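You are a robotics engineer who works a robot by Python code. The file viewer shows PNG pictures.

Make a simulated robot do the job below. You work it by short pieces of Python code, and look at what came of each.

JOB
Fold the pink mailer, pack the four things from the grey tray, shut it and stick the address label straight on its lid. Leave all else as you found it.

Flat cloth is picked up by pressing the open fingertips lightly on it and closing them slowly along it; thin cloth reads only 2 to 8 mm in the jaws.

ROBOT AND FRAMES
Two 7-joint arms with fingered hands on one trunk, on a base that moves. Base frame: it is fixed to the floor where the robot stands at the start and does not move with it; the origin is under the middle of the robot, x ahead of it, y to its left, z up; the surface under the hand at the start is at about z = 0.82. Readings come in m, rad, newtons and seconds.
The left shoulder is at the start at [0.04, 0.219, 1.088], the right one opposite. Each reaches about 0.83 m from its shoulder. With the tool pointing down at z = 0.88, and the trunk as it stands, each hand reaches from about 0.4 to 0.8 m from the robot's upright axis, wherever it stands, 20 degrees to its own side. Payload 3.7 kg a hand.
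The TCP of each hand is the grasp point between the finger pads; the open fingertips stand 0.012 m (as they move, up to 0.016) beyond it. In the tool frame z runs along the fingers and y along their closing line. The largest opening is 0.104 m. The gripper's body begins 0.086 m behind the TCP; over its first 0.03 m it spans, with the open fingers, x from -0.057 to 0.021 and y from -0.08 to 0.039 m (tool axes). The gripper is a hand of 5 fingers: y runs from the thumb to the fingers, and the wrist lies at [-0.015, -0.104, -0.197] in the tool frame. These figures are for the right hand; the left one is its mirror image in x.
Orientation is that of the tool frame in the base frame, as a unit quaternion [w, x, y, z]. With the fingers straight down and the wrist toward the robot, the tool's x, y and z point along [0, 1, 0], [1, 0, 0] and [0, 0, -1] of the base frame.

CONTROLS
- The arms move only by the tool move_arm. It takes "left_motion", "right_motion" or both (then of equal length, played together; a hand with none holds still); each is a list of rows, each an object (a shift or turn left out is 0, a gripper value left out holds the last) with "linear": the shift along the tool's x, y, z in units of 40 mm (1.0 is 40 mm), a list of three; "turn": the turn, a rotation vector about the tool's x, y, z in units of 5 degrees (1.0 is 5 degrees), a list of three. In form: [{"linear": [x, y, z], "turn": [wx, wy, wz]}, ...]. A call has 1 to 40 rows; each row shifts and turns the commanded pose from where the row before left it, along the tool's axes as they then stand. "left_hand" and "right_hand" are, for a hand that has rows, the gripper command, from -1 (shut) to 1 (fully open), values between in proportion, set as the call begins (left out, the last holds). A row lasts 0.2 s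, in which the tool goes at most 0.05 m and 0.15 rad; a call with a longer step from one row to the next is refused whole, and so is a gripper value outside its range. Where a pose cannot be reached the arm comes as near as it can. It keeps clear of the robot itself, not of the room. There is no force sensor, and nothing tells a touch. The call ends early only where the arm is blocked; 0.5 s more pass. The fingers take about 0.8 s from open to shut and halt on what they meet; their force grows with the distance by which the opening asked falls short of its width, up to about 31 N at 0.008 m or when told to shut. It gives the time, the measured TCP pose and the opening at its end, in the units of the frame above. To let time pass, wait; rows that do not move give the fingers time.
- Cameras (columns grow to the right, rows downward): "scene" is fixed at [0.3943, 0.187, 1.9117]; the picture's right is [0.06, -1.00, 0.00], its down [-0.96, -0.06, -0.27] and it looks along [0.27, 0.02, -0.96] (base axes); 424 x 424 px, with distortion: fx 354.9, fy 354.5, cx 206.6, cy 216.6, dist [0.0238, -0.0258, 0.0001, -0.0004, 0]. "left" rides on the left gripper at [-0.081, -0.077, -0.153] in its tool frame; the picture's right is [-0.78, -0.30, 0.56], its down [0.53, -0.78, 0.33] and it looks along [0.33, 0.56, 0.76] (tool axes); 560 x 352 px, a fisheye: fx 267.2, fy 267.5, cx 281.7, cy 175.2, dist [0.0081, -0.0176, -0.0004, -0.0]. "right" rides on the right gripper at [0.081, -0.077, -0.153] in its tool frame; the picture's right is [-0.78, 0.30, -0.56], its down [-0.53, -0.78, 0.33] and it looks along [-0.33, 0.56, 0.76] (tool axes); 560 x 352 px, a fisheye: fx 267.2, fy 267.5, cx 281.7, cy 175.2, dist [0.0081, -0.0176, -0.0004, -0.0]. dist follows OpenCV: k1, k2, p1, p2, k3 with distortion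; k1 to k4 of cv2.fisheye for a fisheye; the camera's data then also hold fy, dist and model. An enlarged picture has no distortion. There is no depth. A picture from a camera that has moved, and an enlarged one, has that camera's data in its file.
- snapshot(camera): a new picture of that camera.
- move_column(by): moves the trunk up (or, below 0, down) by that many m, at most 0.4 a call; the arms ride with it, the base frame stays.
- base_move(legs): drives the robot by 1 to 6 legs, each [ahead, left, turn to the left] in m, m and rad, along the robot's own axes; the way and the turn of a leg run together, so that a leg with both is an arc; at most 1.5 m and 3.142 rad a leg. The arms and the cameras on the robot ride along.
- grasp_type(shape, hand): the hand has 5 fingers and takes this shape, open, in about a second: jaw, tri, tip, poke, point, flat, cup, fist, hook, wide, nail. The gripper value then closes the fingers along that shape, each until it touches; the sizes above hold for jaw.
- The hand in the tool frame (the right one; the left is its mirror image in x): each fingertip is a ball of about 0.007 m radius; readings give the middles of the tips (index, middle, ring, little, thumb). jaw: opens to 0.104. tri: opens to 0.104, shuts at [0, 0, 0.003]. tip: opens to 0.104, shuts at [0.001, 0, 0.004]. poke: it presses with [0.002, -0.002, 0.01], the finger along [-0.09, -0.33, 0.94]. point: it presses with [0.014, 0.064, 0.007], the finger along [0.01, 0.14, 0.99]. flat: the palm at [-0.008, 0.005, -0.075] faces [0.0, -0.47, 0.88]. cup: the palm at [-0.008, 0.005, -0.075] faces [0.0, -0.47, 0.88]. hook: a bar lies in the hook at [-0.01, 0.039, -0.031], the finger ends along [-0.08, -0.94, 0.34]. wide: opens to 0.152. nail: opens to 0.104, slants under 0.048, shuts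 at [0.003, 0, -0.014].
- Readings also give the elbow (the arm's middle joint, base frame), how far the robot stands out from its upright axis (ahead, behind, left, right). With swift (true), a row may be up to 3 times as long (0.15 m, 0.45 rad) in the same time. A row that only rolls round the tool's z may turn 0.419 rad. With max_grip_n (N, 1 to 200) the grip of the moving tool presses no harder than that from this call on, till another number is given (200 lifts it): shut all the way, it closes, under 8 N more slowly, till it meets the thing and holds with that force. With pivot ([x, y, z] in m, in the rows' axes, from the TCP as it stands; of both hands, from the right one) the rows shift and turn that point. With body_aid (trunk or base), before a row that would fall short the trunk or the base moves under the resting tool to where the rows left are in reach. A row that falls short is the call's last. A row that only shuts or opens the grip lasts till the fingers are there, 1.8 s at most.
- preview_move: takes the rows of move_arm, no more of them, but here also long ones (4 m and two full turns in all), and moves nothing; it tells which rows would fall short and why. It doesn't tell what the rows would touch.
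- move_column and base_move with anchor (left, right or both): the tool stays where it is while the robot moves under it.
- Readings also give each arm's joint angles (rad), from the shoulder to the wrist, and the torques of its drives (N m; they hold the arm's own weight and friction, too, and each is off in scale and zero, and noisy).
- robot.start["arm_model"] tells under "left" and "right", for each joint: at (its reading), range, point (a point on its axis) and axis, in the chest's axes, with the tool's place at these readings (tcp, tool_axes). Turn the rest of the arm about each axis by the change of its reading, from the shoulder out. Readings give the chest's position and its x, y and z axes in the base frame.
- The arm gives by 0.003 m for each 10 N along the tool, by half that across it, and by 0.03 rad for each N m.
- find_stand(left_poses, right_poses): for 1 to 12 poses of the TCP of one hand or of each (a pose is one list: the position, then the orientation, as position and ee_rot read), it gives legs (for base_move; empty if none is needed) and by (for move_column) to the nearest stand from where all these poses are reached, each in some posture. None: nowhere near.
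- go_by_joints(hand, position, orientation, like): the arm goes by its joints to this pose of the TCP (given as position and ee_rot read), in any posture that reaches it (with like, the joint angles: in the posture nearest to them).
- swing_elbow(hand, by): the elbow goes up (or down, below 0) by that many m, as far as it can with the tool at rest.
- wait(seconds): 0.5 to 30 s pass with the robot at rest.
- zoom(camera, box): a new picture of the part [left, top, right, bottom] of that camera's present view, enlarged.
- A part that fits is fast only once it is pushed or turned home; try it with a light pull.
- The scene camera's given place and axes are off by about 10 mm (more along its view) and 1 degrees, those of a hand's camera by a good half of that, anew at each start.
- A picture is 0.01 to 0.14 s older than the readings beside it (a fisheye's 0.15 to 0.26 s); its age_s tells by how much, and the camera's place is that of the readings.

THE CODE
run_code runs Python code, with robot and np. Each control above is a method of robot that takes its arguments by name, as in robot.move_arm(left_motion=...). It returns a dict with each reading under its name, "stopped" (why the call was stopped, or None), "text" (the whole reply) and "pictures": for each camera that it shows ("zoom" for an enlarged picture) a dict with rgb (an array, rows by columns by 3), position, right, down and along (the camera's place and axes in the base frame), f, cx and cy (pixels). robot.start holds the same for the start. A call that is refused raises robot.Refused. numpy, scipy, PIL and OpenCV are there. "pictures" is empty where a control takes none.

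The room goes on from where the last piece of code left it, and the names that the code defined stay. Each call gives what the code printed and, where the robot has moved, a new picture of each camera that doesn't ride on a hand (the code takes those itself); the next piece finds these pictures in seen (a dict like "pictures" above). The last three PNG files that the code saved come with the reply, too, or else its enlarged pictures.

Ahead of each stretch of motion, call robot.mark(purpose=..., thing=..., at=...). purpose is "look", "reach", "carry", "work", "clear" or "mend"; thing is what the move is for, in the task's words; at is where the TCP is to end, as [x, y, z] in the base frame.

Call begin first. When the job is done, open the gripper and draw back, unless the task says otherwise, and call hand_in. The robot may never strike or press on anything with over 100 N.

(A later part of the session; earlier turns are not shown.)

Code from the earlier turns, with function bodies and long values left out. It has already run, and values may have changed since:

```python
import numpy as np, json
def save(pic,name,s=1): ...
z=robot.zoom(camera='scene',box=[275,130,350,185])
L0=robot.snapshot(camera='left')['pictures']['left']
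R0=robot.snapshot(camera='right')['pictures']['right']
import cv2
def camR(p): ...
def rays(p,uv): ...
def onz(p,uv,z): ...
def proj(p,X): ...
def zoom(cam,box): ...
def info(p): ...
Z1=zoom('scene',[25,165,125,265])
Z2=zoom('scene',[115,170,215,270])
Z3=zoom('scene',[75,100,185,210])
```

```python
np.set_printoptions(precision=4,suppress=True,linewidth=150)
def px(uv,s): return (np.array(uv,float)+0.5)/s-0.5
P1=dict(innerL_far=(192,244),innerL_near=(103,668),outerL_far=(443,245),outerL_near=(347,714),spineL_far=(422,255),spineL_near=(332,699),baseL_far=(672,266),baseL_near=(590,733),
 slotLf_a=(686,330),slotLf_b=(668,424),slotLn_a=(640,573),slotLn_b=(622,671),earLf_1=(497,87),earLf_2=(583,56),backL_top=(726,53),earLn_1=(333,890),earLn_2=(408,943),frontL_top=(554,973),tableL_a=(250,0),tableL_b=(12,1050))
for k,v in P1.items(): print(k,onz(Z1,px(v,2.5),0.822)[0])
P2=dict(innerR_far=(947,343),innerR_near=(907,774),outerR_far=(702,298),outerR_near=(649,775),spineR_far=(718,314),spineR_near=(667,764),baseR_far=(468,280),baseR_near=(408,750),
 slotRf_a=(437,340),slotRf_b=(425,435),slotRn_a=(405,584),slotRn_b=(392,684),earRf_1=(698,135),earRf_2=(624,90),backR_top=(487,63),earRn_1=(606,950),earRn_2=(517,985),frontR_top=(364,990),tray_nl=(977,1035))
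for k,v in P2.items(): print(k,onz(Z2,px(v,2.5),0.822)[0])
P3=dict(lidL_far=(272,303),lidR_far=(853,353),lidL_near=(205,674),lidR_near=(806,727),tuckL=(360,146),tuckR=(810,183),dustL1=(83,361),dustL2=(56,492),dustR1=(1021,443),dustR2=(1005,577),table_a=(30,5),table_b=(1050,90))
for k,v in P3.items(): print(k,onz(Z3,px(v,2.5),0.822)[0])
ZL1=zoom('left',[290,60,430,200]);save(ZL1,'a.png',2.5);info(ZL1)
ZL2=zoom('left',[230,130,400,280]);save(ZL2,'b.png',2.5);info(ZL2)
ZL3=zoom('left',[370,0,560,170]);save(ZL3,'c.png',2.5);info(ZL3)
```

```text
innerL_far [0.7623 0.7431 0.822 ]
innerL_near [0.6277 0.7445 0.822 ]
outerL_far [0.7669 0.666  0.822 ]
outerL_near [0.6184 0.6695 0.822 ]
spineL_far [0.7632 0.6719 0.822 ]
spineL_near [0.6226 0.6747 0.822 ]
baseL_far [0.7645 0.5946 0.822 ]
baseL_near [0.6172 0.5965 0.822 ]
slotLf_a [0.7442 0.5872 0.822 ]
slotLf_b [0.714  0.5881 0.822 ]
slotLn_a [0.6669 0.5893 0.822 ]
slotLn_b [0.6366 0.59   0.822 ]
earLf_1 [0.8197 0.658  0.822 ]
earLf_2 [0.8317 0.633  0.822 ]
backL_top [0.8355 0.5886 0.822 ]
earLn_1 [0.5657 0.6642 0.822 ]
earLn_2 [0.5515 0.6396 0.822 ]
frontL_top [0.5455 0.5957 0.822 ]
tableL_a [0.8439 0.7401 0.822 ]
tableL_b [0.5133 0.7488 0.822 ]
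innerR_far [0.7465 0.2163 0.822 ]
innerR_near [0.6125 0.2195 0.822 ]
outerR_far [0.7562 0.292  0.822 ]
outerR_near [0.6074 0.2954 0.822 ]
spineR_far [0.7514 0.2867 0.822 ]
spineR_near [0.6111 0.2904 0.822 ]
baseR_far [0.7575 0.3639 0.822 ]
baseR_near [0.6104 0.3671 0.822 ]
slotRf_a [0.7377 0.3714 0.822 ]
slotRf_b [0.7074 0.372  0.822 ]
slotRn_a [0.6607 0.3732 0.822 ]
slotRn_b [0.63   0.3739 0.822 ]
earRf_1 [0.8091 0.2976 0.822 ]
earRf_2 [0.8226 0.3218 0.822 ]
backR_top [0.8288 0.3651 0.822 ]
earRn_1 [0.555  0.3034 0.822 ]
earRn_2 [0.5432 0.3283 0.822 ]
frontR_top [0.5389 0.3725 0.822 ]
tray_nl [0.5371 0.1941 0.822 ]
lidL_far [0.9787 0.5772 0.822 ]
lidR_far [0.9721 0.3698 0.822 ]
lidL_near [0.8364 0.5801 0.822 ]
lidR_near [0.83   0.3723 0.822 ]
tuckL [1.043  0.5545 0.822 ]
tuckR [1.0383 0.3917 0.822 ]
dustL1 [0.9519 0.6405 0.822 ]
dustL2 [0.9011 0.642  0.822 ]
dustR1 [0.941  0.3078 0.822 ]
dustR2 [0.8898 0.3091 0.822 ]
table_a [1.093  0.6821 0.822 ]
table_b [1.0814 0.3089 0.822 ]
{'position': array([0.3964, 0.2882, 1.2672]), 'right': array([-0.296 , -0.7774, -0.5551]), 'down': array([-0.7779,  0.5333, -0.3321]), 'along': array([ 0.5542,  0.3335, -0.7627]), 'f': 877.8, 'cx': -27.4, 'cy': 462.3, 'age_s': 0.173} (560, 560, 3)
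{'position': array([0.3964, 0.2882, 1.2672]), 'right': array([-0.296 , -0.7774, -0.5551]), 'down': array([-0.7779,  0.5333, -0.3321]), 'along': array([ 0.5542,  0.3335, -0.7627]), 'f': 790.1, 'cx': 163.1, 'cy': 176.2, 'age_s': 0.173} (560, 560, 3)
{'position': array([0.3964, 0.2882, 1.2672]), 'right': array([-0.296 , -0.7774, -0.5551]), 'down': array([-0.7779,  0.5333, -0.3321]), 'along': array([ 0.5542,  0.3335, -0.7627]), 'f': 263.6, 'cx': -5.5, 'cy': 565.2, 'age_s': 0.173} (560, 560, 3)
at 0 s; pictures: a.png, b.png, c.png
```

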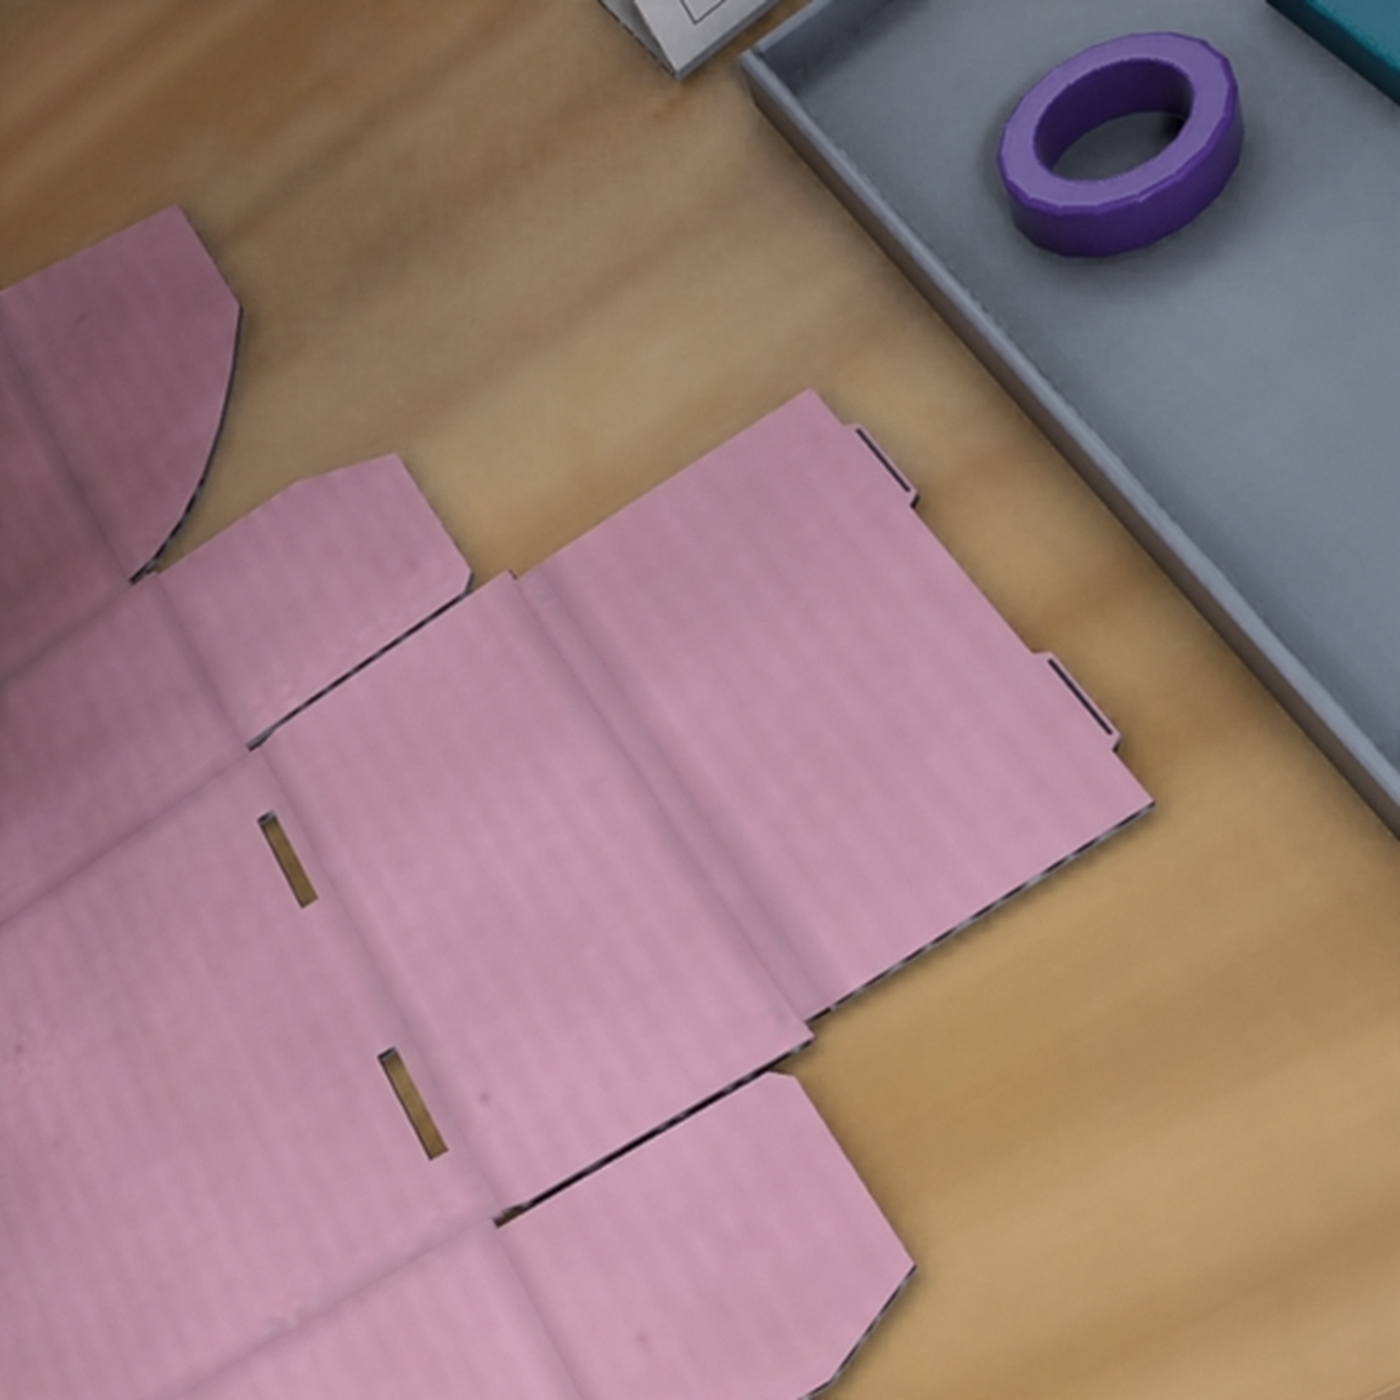

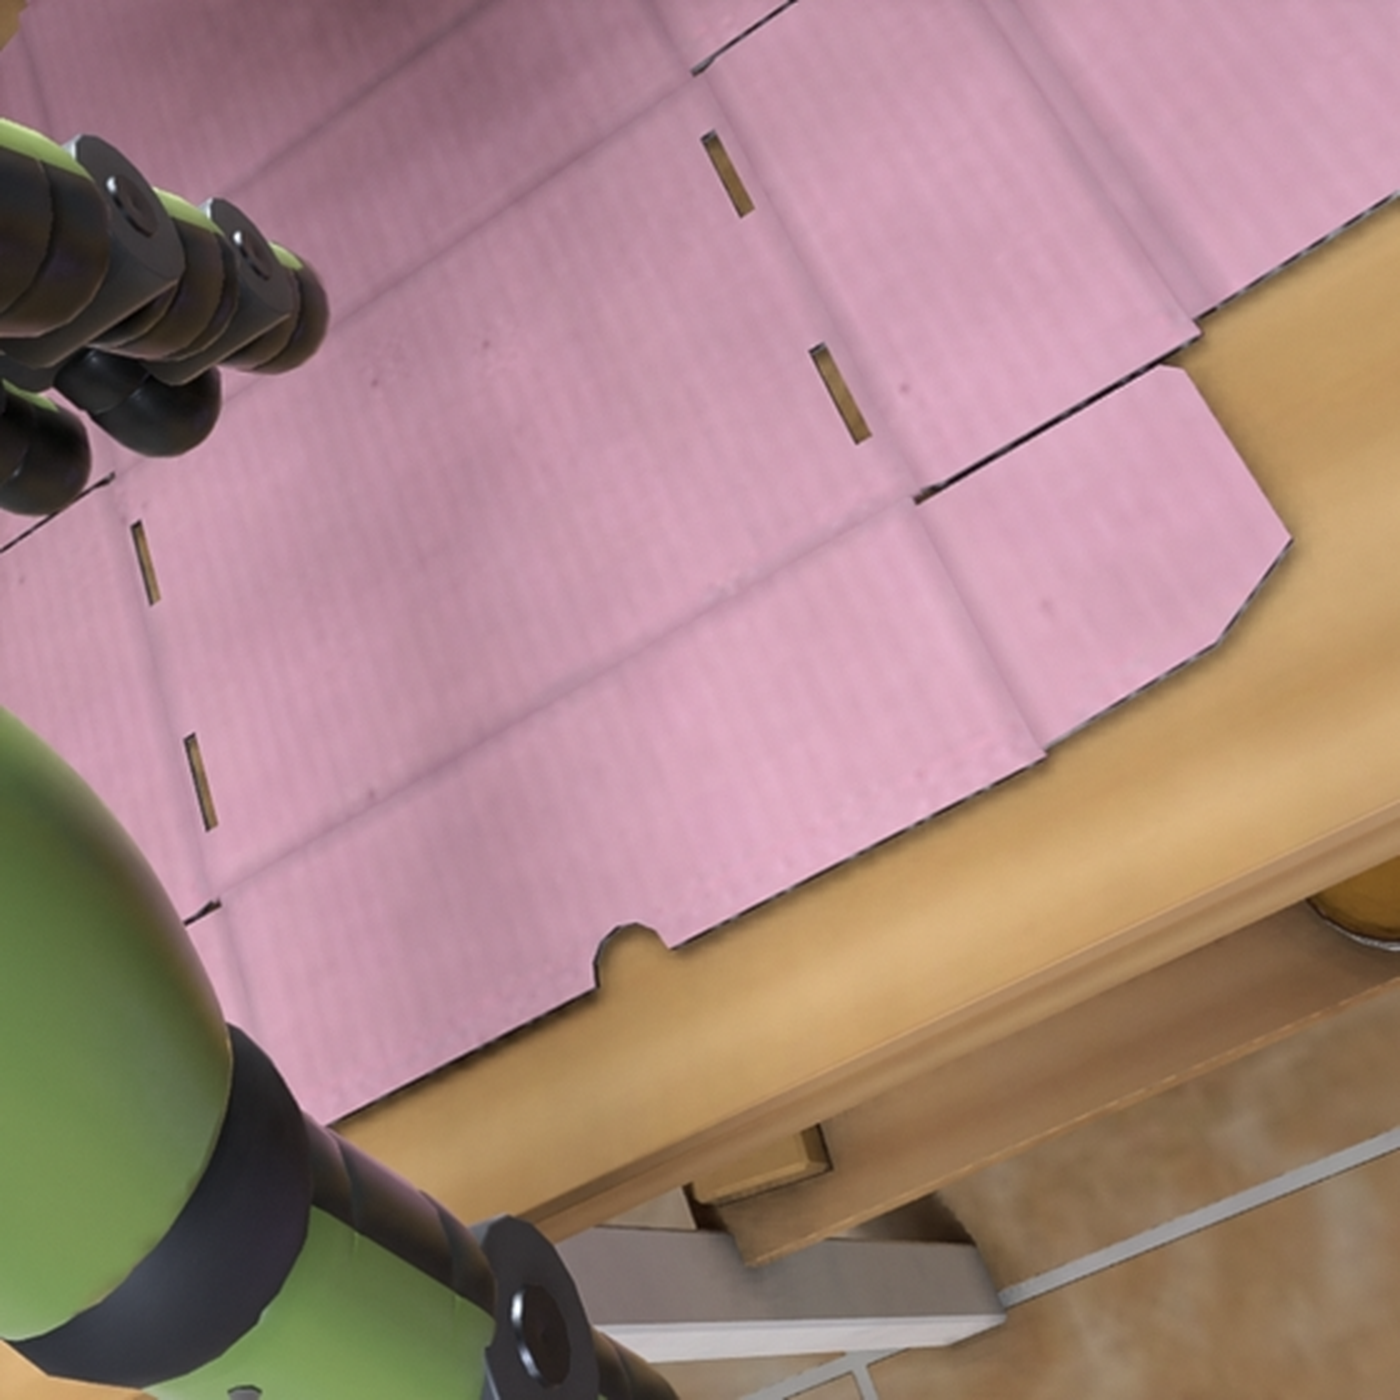

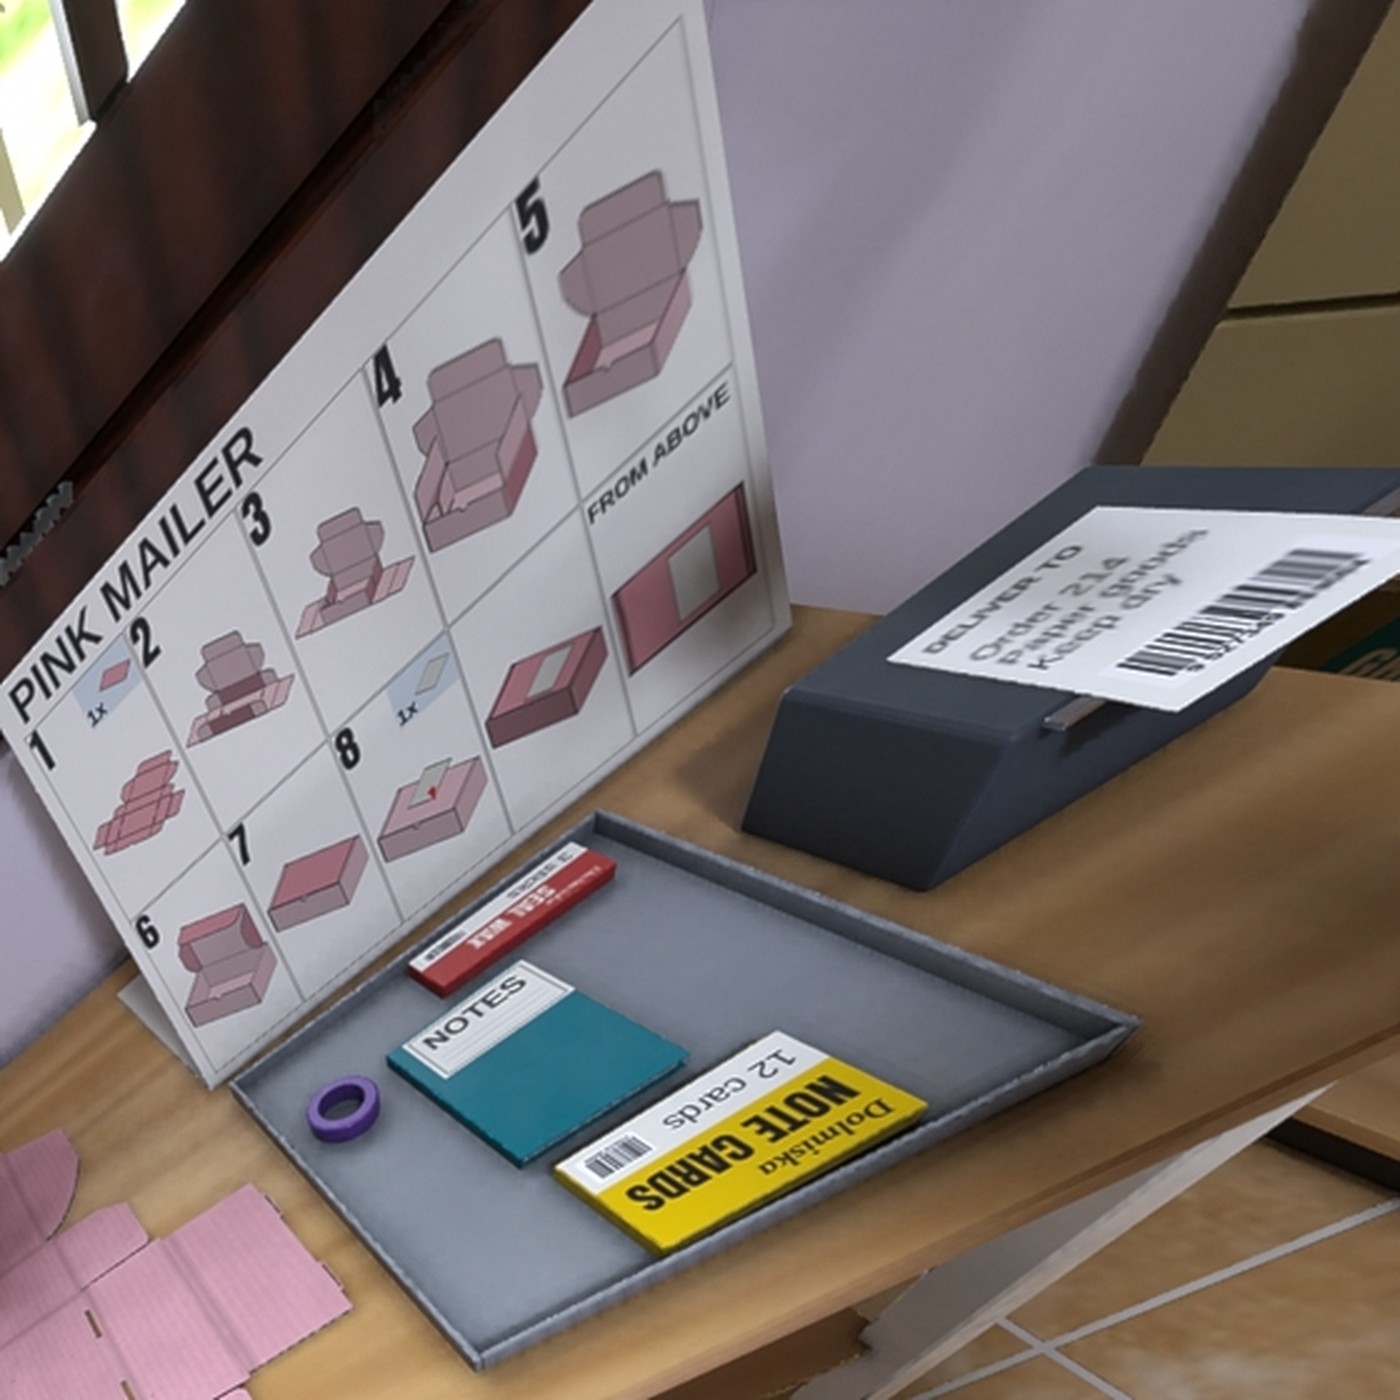

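```python
PL1=dict(innerR_far=(811,389),innerR_near=(1153,800),outerR_far=(510,571),outerR_near=(814,1037),slotRf_a=(266,816),slotRf_b=(310,903),slotRn_a=(386,1052),slotRn_b=(439,1155),earRf_1=(397,453),earRn_1=(914,1264),dustR1=(179,206),dustR2=(241,308))
PL2=dict(slotLf_a=(136,523),slotLf_b=(155,602),slotLn_a=(190,736),slotLn_b=(211,828),frontR_top=(1047,755),earRn_2=(1217,641))
def tri(obs):
    A=np.zeros((3,3));b=np.zeros(3);L=[]
    for p,uv in obs:
        d=rays(p,uv)[0];o=np.array(p['position']);M=np.eye(3)-np.outer(d,d);A+=M;b+=M@o;L.append((M,o))
    X=np.linalg.solve(A,b)
    return X,[round(float(np.linalg.norm(M@(X-o))),4) for M,o in L]
SC={}
for Z,P in((Z1,P1),(Z2,P2),(Z3,P3)):
    for k,v in P.items(): SC[k]=(Z,px(v,2.5))
LC={}
for Z,P in((ZL1,PL1),(ZL2,PL2)):
    for k,v in P.items(): LC[k]=(Z,px(v,2.5))
for k in LC:
    print(k,onz(*LC[k],0.822)[0],onz(*SC[k],0.822)[0],tri([LC[k],SC[k]]))
ZR1=zoom('right',[0,0,130,130]);save(ZR1,'a.png',2);info(ZR1)
ZR2=zoom('right',[190,130,320,270]);save(ZR2,'b.png',2);info(ZR2)
ZR3=zoom('right',[30,60,240,250]);save(ZR3,'c.png',2);info(ZR3)
```

```text
innerR_far [0.7591 0.204  0.822 ] [0.7465 0.2163 0.822 ] (array([0.7349, 0.2127, 0.8536]), [0.0031, 0.0031])
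innerR_near [0.6222 0.207  0.822 ] [0.6125 0.2195 0.822 ] (array([0.603 , 0.2163, 0.8628]), [0.0024, 0.0024])
outerR_far [0.7676 0.2809 0.822 ] [0.7562 0.292  0.822 ] (array([0.7459, 0.2853, 0.8498]), [0.0041, 0.0041])
outerR_near [0.6162 0.2846 0.822 ] [0.6074 0.2954 0.822 ] (array([0.5986, 0.2882, 0.8606]), [0.0036, 0.0036])
slotRf_a [0.7489 0.3624 0.822 ] [0.7377 0.3714 0.822 ] (array([0.7294, 0.3626, 0.8474]), [0.0044, 0.0044])
slotRf_b [0.7185 0.3632 0.822 ] [0.7074 0.372  0.822 ] (array([0.6994, 0.363 , 0.8491]), [0.0043, 0.0043])
slotRn_a [0.6703 0.3643 0.822 ] [0.6607 0.3732 0.822 ] (array([0.6539, 0.3641, 0.8494]), [0.0044, 0.0044])
slotRn_b [0.6395 0.365  0.822 ] [0.63   0.3739 0.822 ] (array([0.6233, 0.3642, 0.8525]), [0.0044, 0.0044])
earRf_1 [0.8227 0.287  0.822 ] [0.8091 0.2976 0.822 ] (array([0.7977, 0.2909, 0.8495]), [0.004, 0.004])
earRn_1 [0.5627 0.2933 0.822 ] [0.555  0.3034 0.822 ] (array([0.547 , 0.2957, 0.8678]), [0.0031, 0.0031])
dustR1 [0.9571 0.2981 0.822 ] [0.941  0.3078 0.822 ] (array([0.9283, 0.3013, 0.8458]), [0.0038, 0.0038])
dustR2 [0.9047 0.2994 0.822 ] [0.8898 0.3091 0.822 ] (array([0.8779, 0.3025, 0.8466]), [0.0038, 0.0038])
slotLf_a [0.7545 0.5826 0.822 ] [0.7442 0.5872 0.822 ] (array([0.7421, 0.5783, 0.8351]), [0.0046, 0.0046])
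slotLf_b [0.7241 0.5836 0.822 ] [0.714  0.5881 0.822 ] (array([0.7125, 0.5793, 0.835 ]), [0.0047, 0.0047])
slotLn_a [0.6756 0.5841 0.822 ] [0.6669 0.5893 0.822 ] (array([0.6673, 0.582 , 0.8313]), [0.0047, 0.0047])
slotLn_b [0.6452 0.5855 0.822 ] [0.6366 0.59   0.822 ] (array([0.6373, 0.583 , 0.8313]), [0.0045, 0.0045])
frontR_top [0.5463 0.3629 0.822 ] [0.5389 0.3725 0.822 ] (array([0.5336, 0.3612, 0.8605]), [0.0047, 0.0047])
earRn_2 [0.5506 0.3183 0.822 ] [0.5432 0.3283 0.822 ] (array([0.5357, 0.3187, 0.8685]), [0.0037, 0.0037])
{'position': array([ 0.5004, -0.0612,  1.2102]), 'right': array([ 0.297 , -0.7763,  0.556 ]), 'down': array([-0.7776, -0.5346, -0.331 ]), 'along': array([ 0.5542, -0.3341, -0.7625]), 'f': 286.8, 'cx': 614.9, 'cy': 614.9, 'age_s': 0.235} (560, 560, 3)
{'position': array([ 0.5004, -0.0612,  1.2102]), 'right': array([ 0.297 , -0.7763,  0.556 ]), 'down': array([-0.7776, -0.5346, -0.331 ]), 'along': array([ 0.5542, -0.3341, -0.7625]), 'f': 994.4, 'cx': 390.9, 'cy': 176.4, 'age_s': 0.235} (560, 560, 3)
{'position': array([ 0.5004, -0.0612,  1.2102]), 'right': array([ 0.297 , -0.7763,  0.556 ]), 'down': array([-0.7776, -0.5346, -0.331 ]), 'along': array([ 0.5542, -0.3341, -0.7625]), 'f': 392.7, 'cx': 621.7, 'cy': 336.4, 'age_s': 0.235} (560, 560, 3)
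at 0 s; pictures: a.png, b.png, c.png
```

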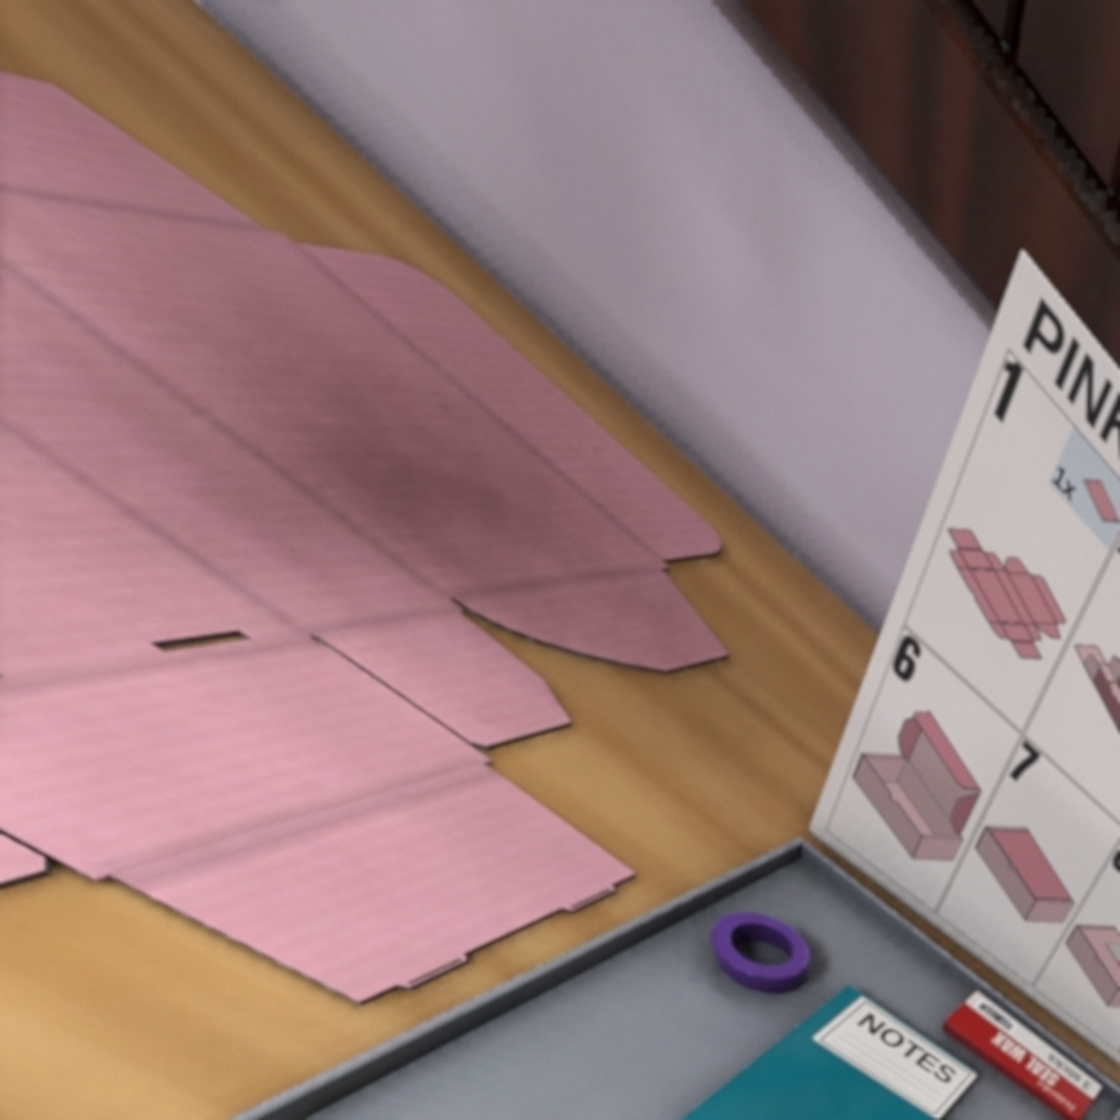

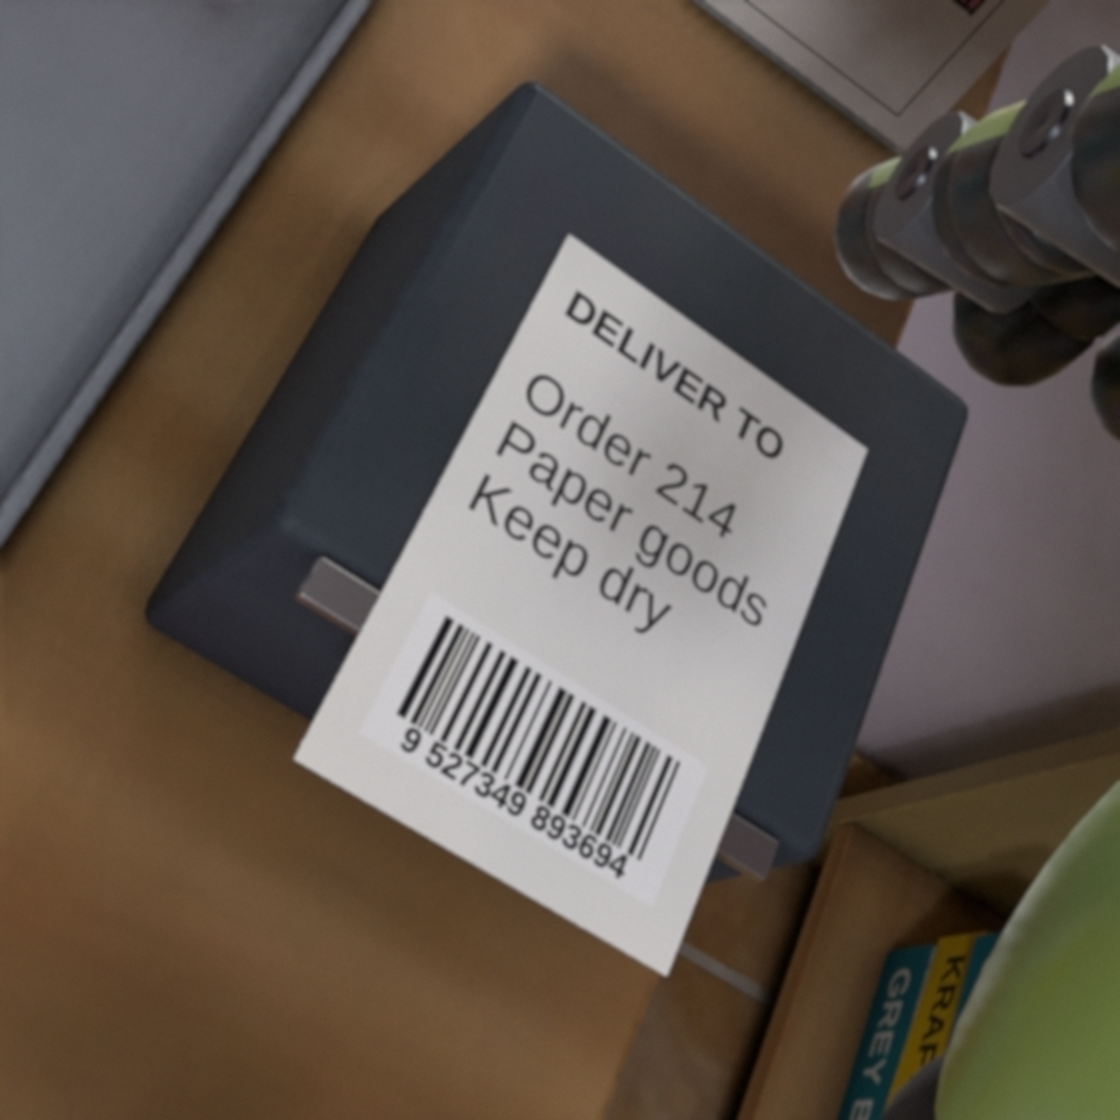

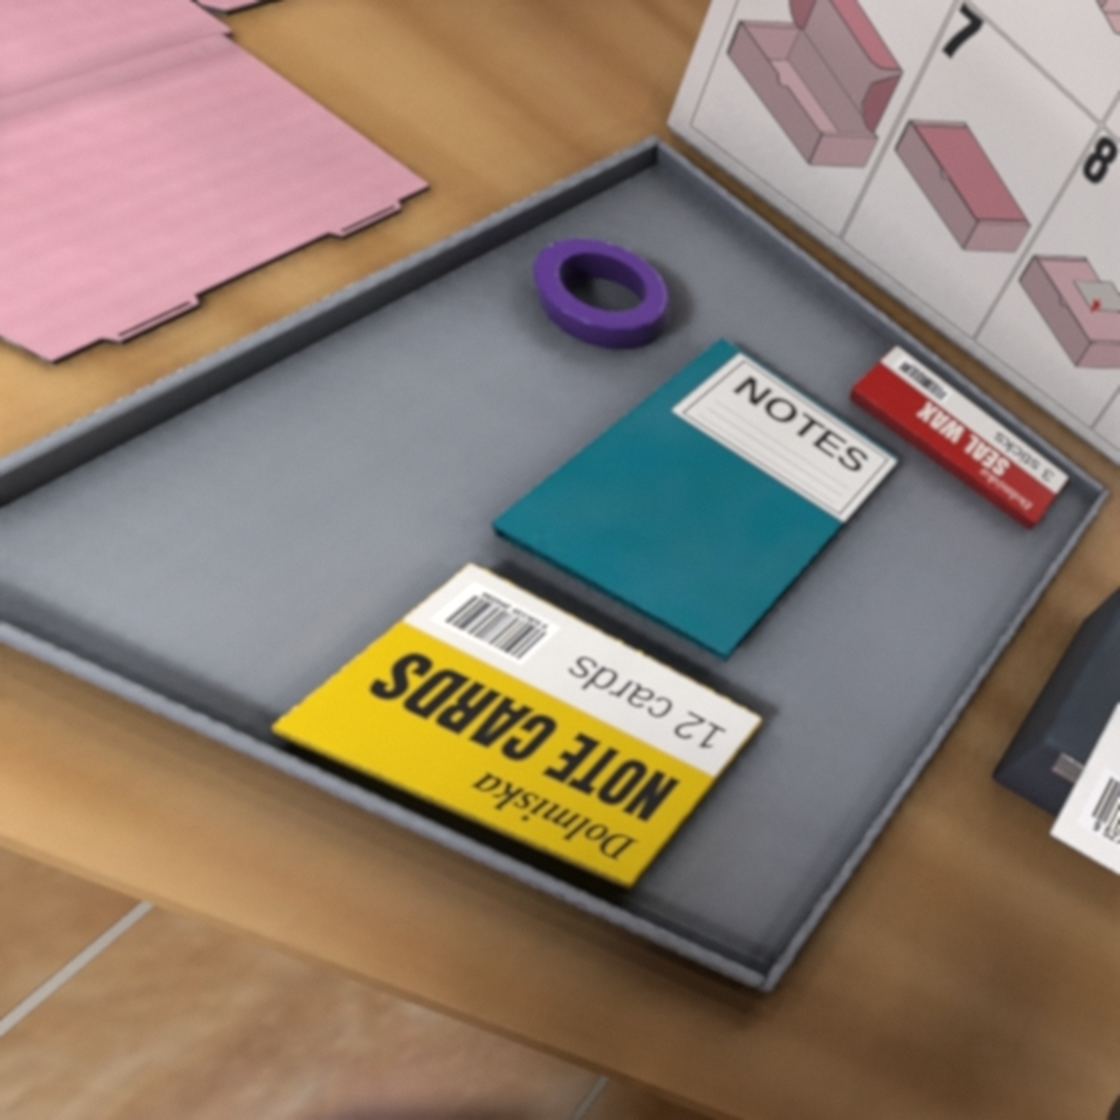

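```python
Za=zoom('left',[380,110,430,160]);save(Za,'a.png',2);info(Za)
Zb=zoom('left',[290,200,380,260]);save(Zb,'b.png',2);info(Zb)
Zc=zoom('scene',[0,150,330,424]);save(Zc,'c.png',2.5);info(Zc)
```

```text
{'position': array([0.3964, 0.2882, 1.2672]), 'right': array([-0.296 , -0.7774, -0.5551]), 'down': array([-0.7779,  0.5333, -0.3321]), 'along': array([ 0.5542,  0.3335, -0.7627]), 'f': 2089.1, 'cx': -785.2, 'cy': 632.8, 'age_s': 0.173} (560, 560, 3)
{'position': array([0.3964, 0.2882, 1.2672]), 'right': array([-0.296 , -0.7774, -0.5551]), 'down': array([-0.7779,  0.5333, -0.3321]), 'along': array([ 0.5542,  0.3335, -0.7627]), 'f': 1520.1, 'cx': -47.3, 'cy': -52.5, 'age_s': 0.173} (560, 560, 3)
{'position': array([0.3943, 0.187 , 1.9117]), 'right': array([ 0.063, -0.998,  0.   ]), 'down': array([-0.961 , -0.0607, -0.2699]), 'along': array([ 0.2694,  0.017 , -0.9629]), 'f': 458.0, 'cx': 265.1, 'cy': 141.6, 'age_s': 0.089} (424, 424, 3)
at 0 s; pictures: a.png, b.png, c.png
```

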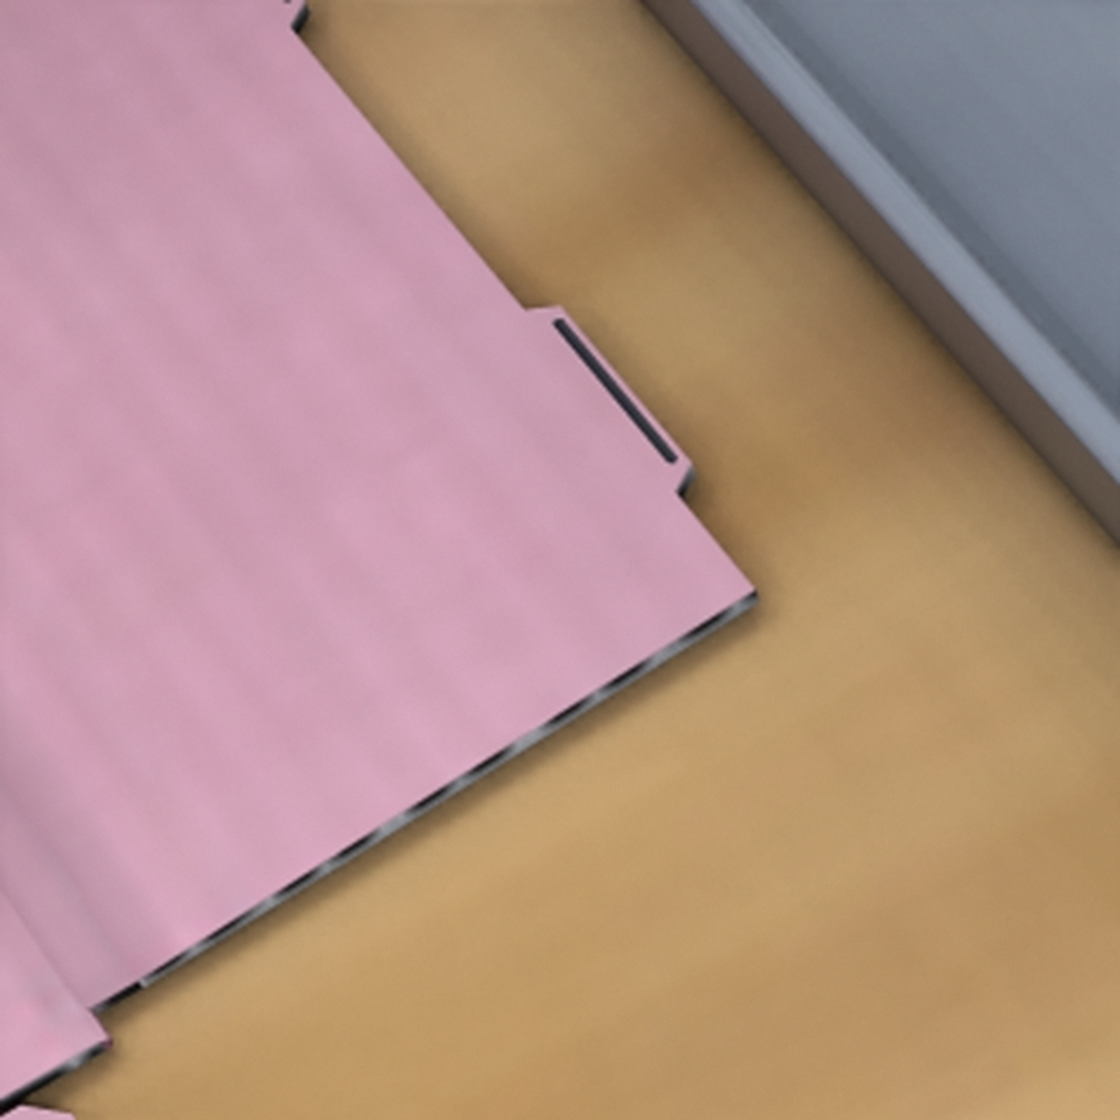

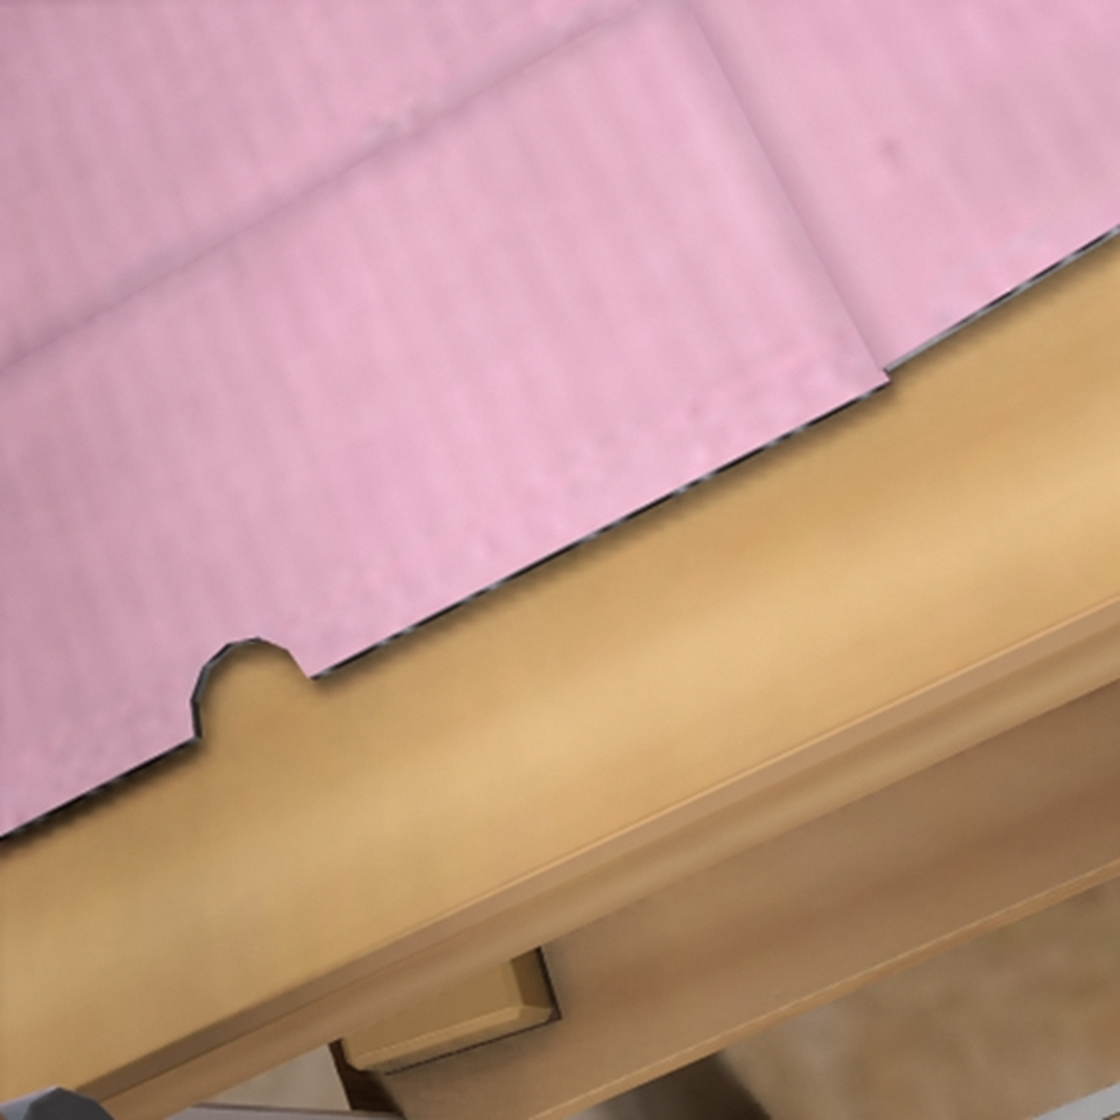

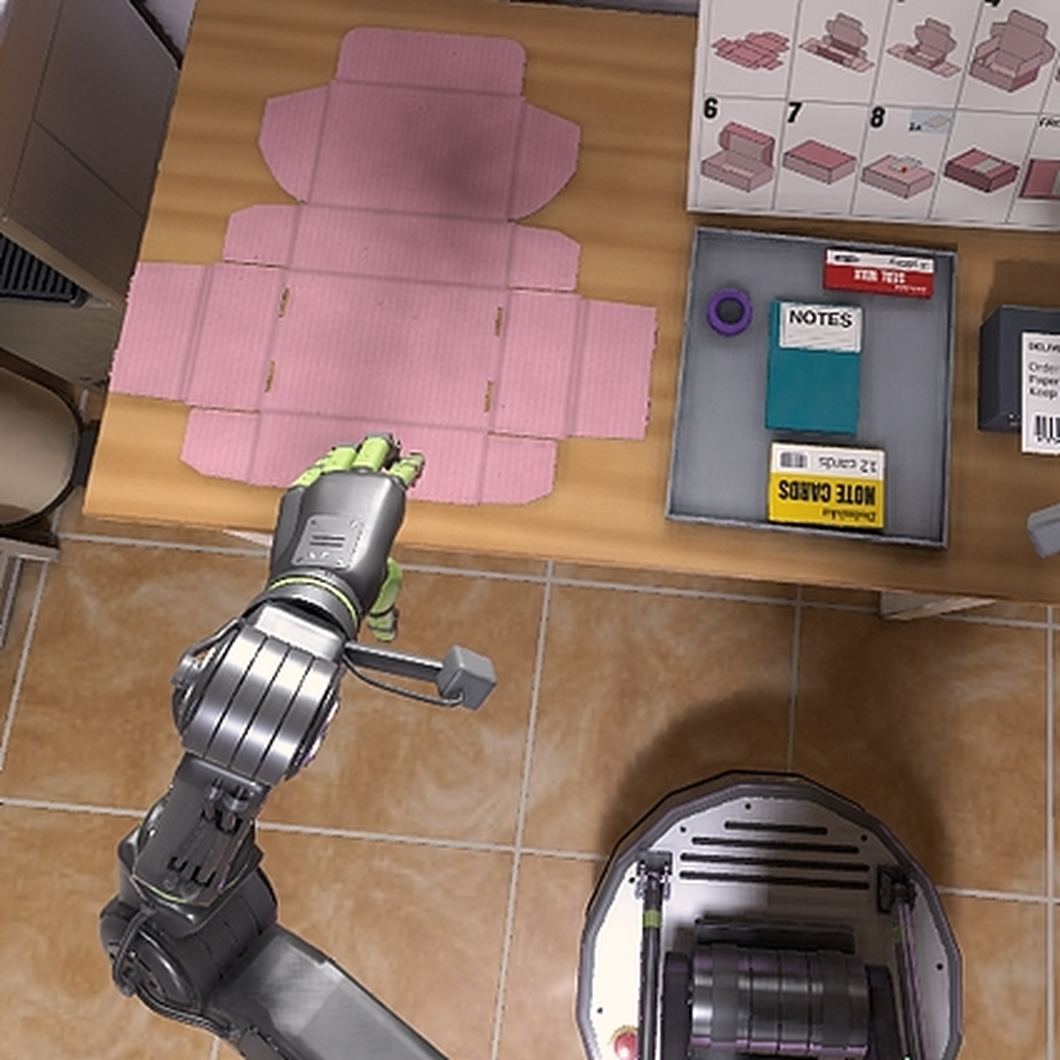

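```python
Za=zoom('left',[60,200,340,352]);save(Za,'a.png',2);info(Za)
Zb=zoom('scene',[0,200,120,424]);save(Zb,'b.png',2.5);info(Zb)
Zd=zoom('left',[300,150,560,352]);save(Zd,'c.png',2);info(Zd)
for z in (0,0.1,0.3,0.8): print(z,onz(Zc,px([(55,555),(25,640),(770,772),(580,1000),(962,1000)],2.5),z))
print(onz(Zc,px([(82,515),(1050,602)],2.5),0.82))
```

```text
{'position': array([0.3964, 0.2882, 1.2672]), 'right': array([-0.296 , -0.7774, -0.5551]), 'down': array([-0.7779,  0.5333, -0.3321]), 'along': array([ 0.5542,  0.3335, -0.7627]), 'f': 326.6, 'cx': 474.2, 'cy': 75.5, 'age_s': 0.173} (560, 560, 3)
{'position': array([0.3943, 0.187 , 1.9117]), 'right': array([ 0.063, -0.998,  0.   ]), 'down': array([-0.961 , -0.0607, -0.2699]), 'along': array([ 0.2694,  0.017 , -0.9629]), 'f': 674.3, 'cx': 415.6, 'cy': 31.4, 'age_s': 0.089} (424, 424, 3)
{'position': array([0.3964, 0.2882, 1.2672]), 'right': array([-0.296 , -0.7774, -0.5551]), 'down': array([-0.7779,  0.5333, -0.3321]), 'along': array([ 0.5542,  0.3335, -0.7627]), 'f': 242.9, 'cx': 38.9, 'cy': 38.9, 'age_s': 0.173} (560, 560, 3)
0 [[ 0.5227  1.2029  0.    ]
 [ 0.3847  1.2233  0.    ]
 [ 0.2593  0.0106  0.    ]
 [-0.0802  0.2823  0.    ]
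 [-0.0442 -0.2886  0.    ]]
0.1 [[ 0.5159  1.1498  0.1   ]
 [ 0.3852  1.1691  0.1   ]
 [ 0.2663  0.0198  0.1   ]
 [-0.0554  0.2773  0.1   ]
 [-0.0212 -0.2637  0.1   ]]
0.3 [[ 0.5025  1.0435  0.3   ]
 [ 0.3862  1.0607  0.3   ]
 [ 0.2805  0.0383  0.3   ]
 [-0.0058  0.2673  0.3   ]
 [ 0.0246 -0.2139  0.3   ]]
0.8 [[ 0.4689  0.7778  0.8   ]
 [ 0.3887  0.7896  0.8   ]
 [ 0.3158  0.0844  0.8   ]
 [ 0.1184  0.2424  0.8   ]
 [ 0.1393 -0.0896  0.8   ]]
[[ 0.5065  0.7492  0.82  ]
 [ 0.4832 -0.169   0.82  ]]
at 0 s; pictures: a.png, b.png, c.png
```

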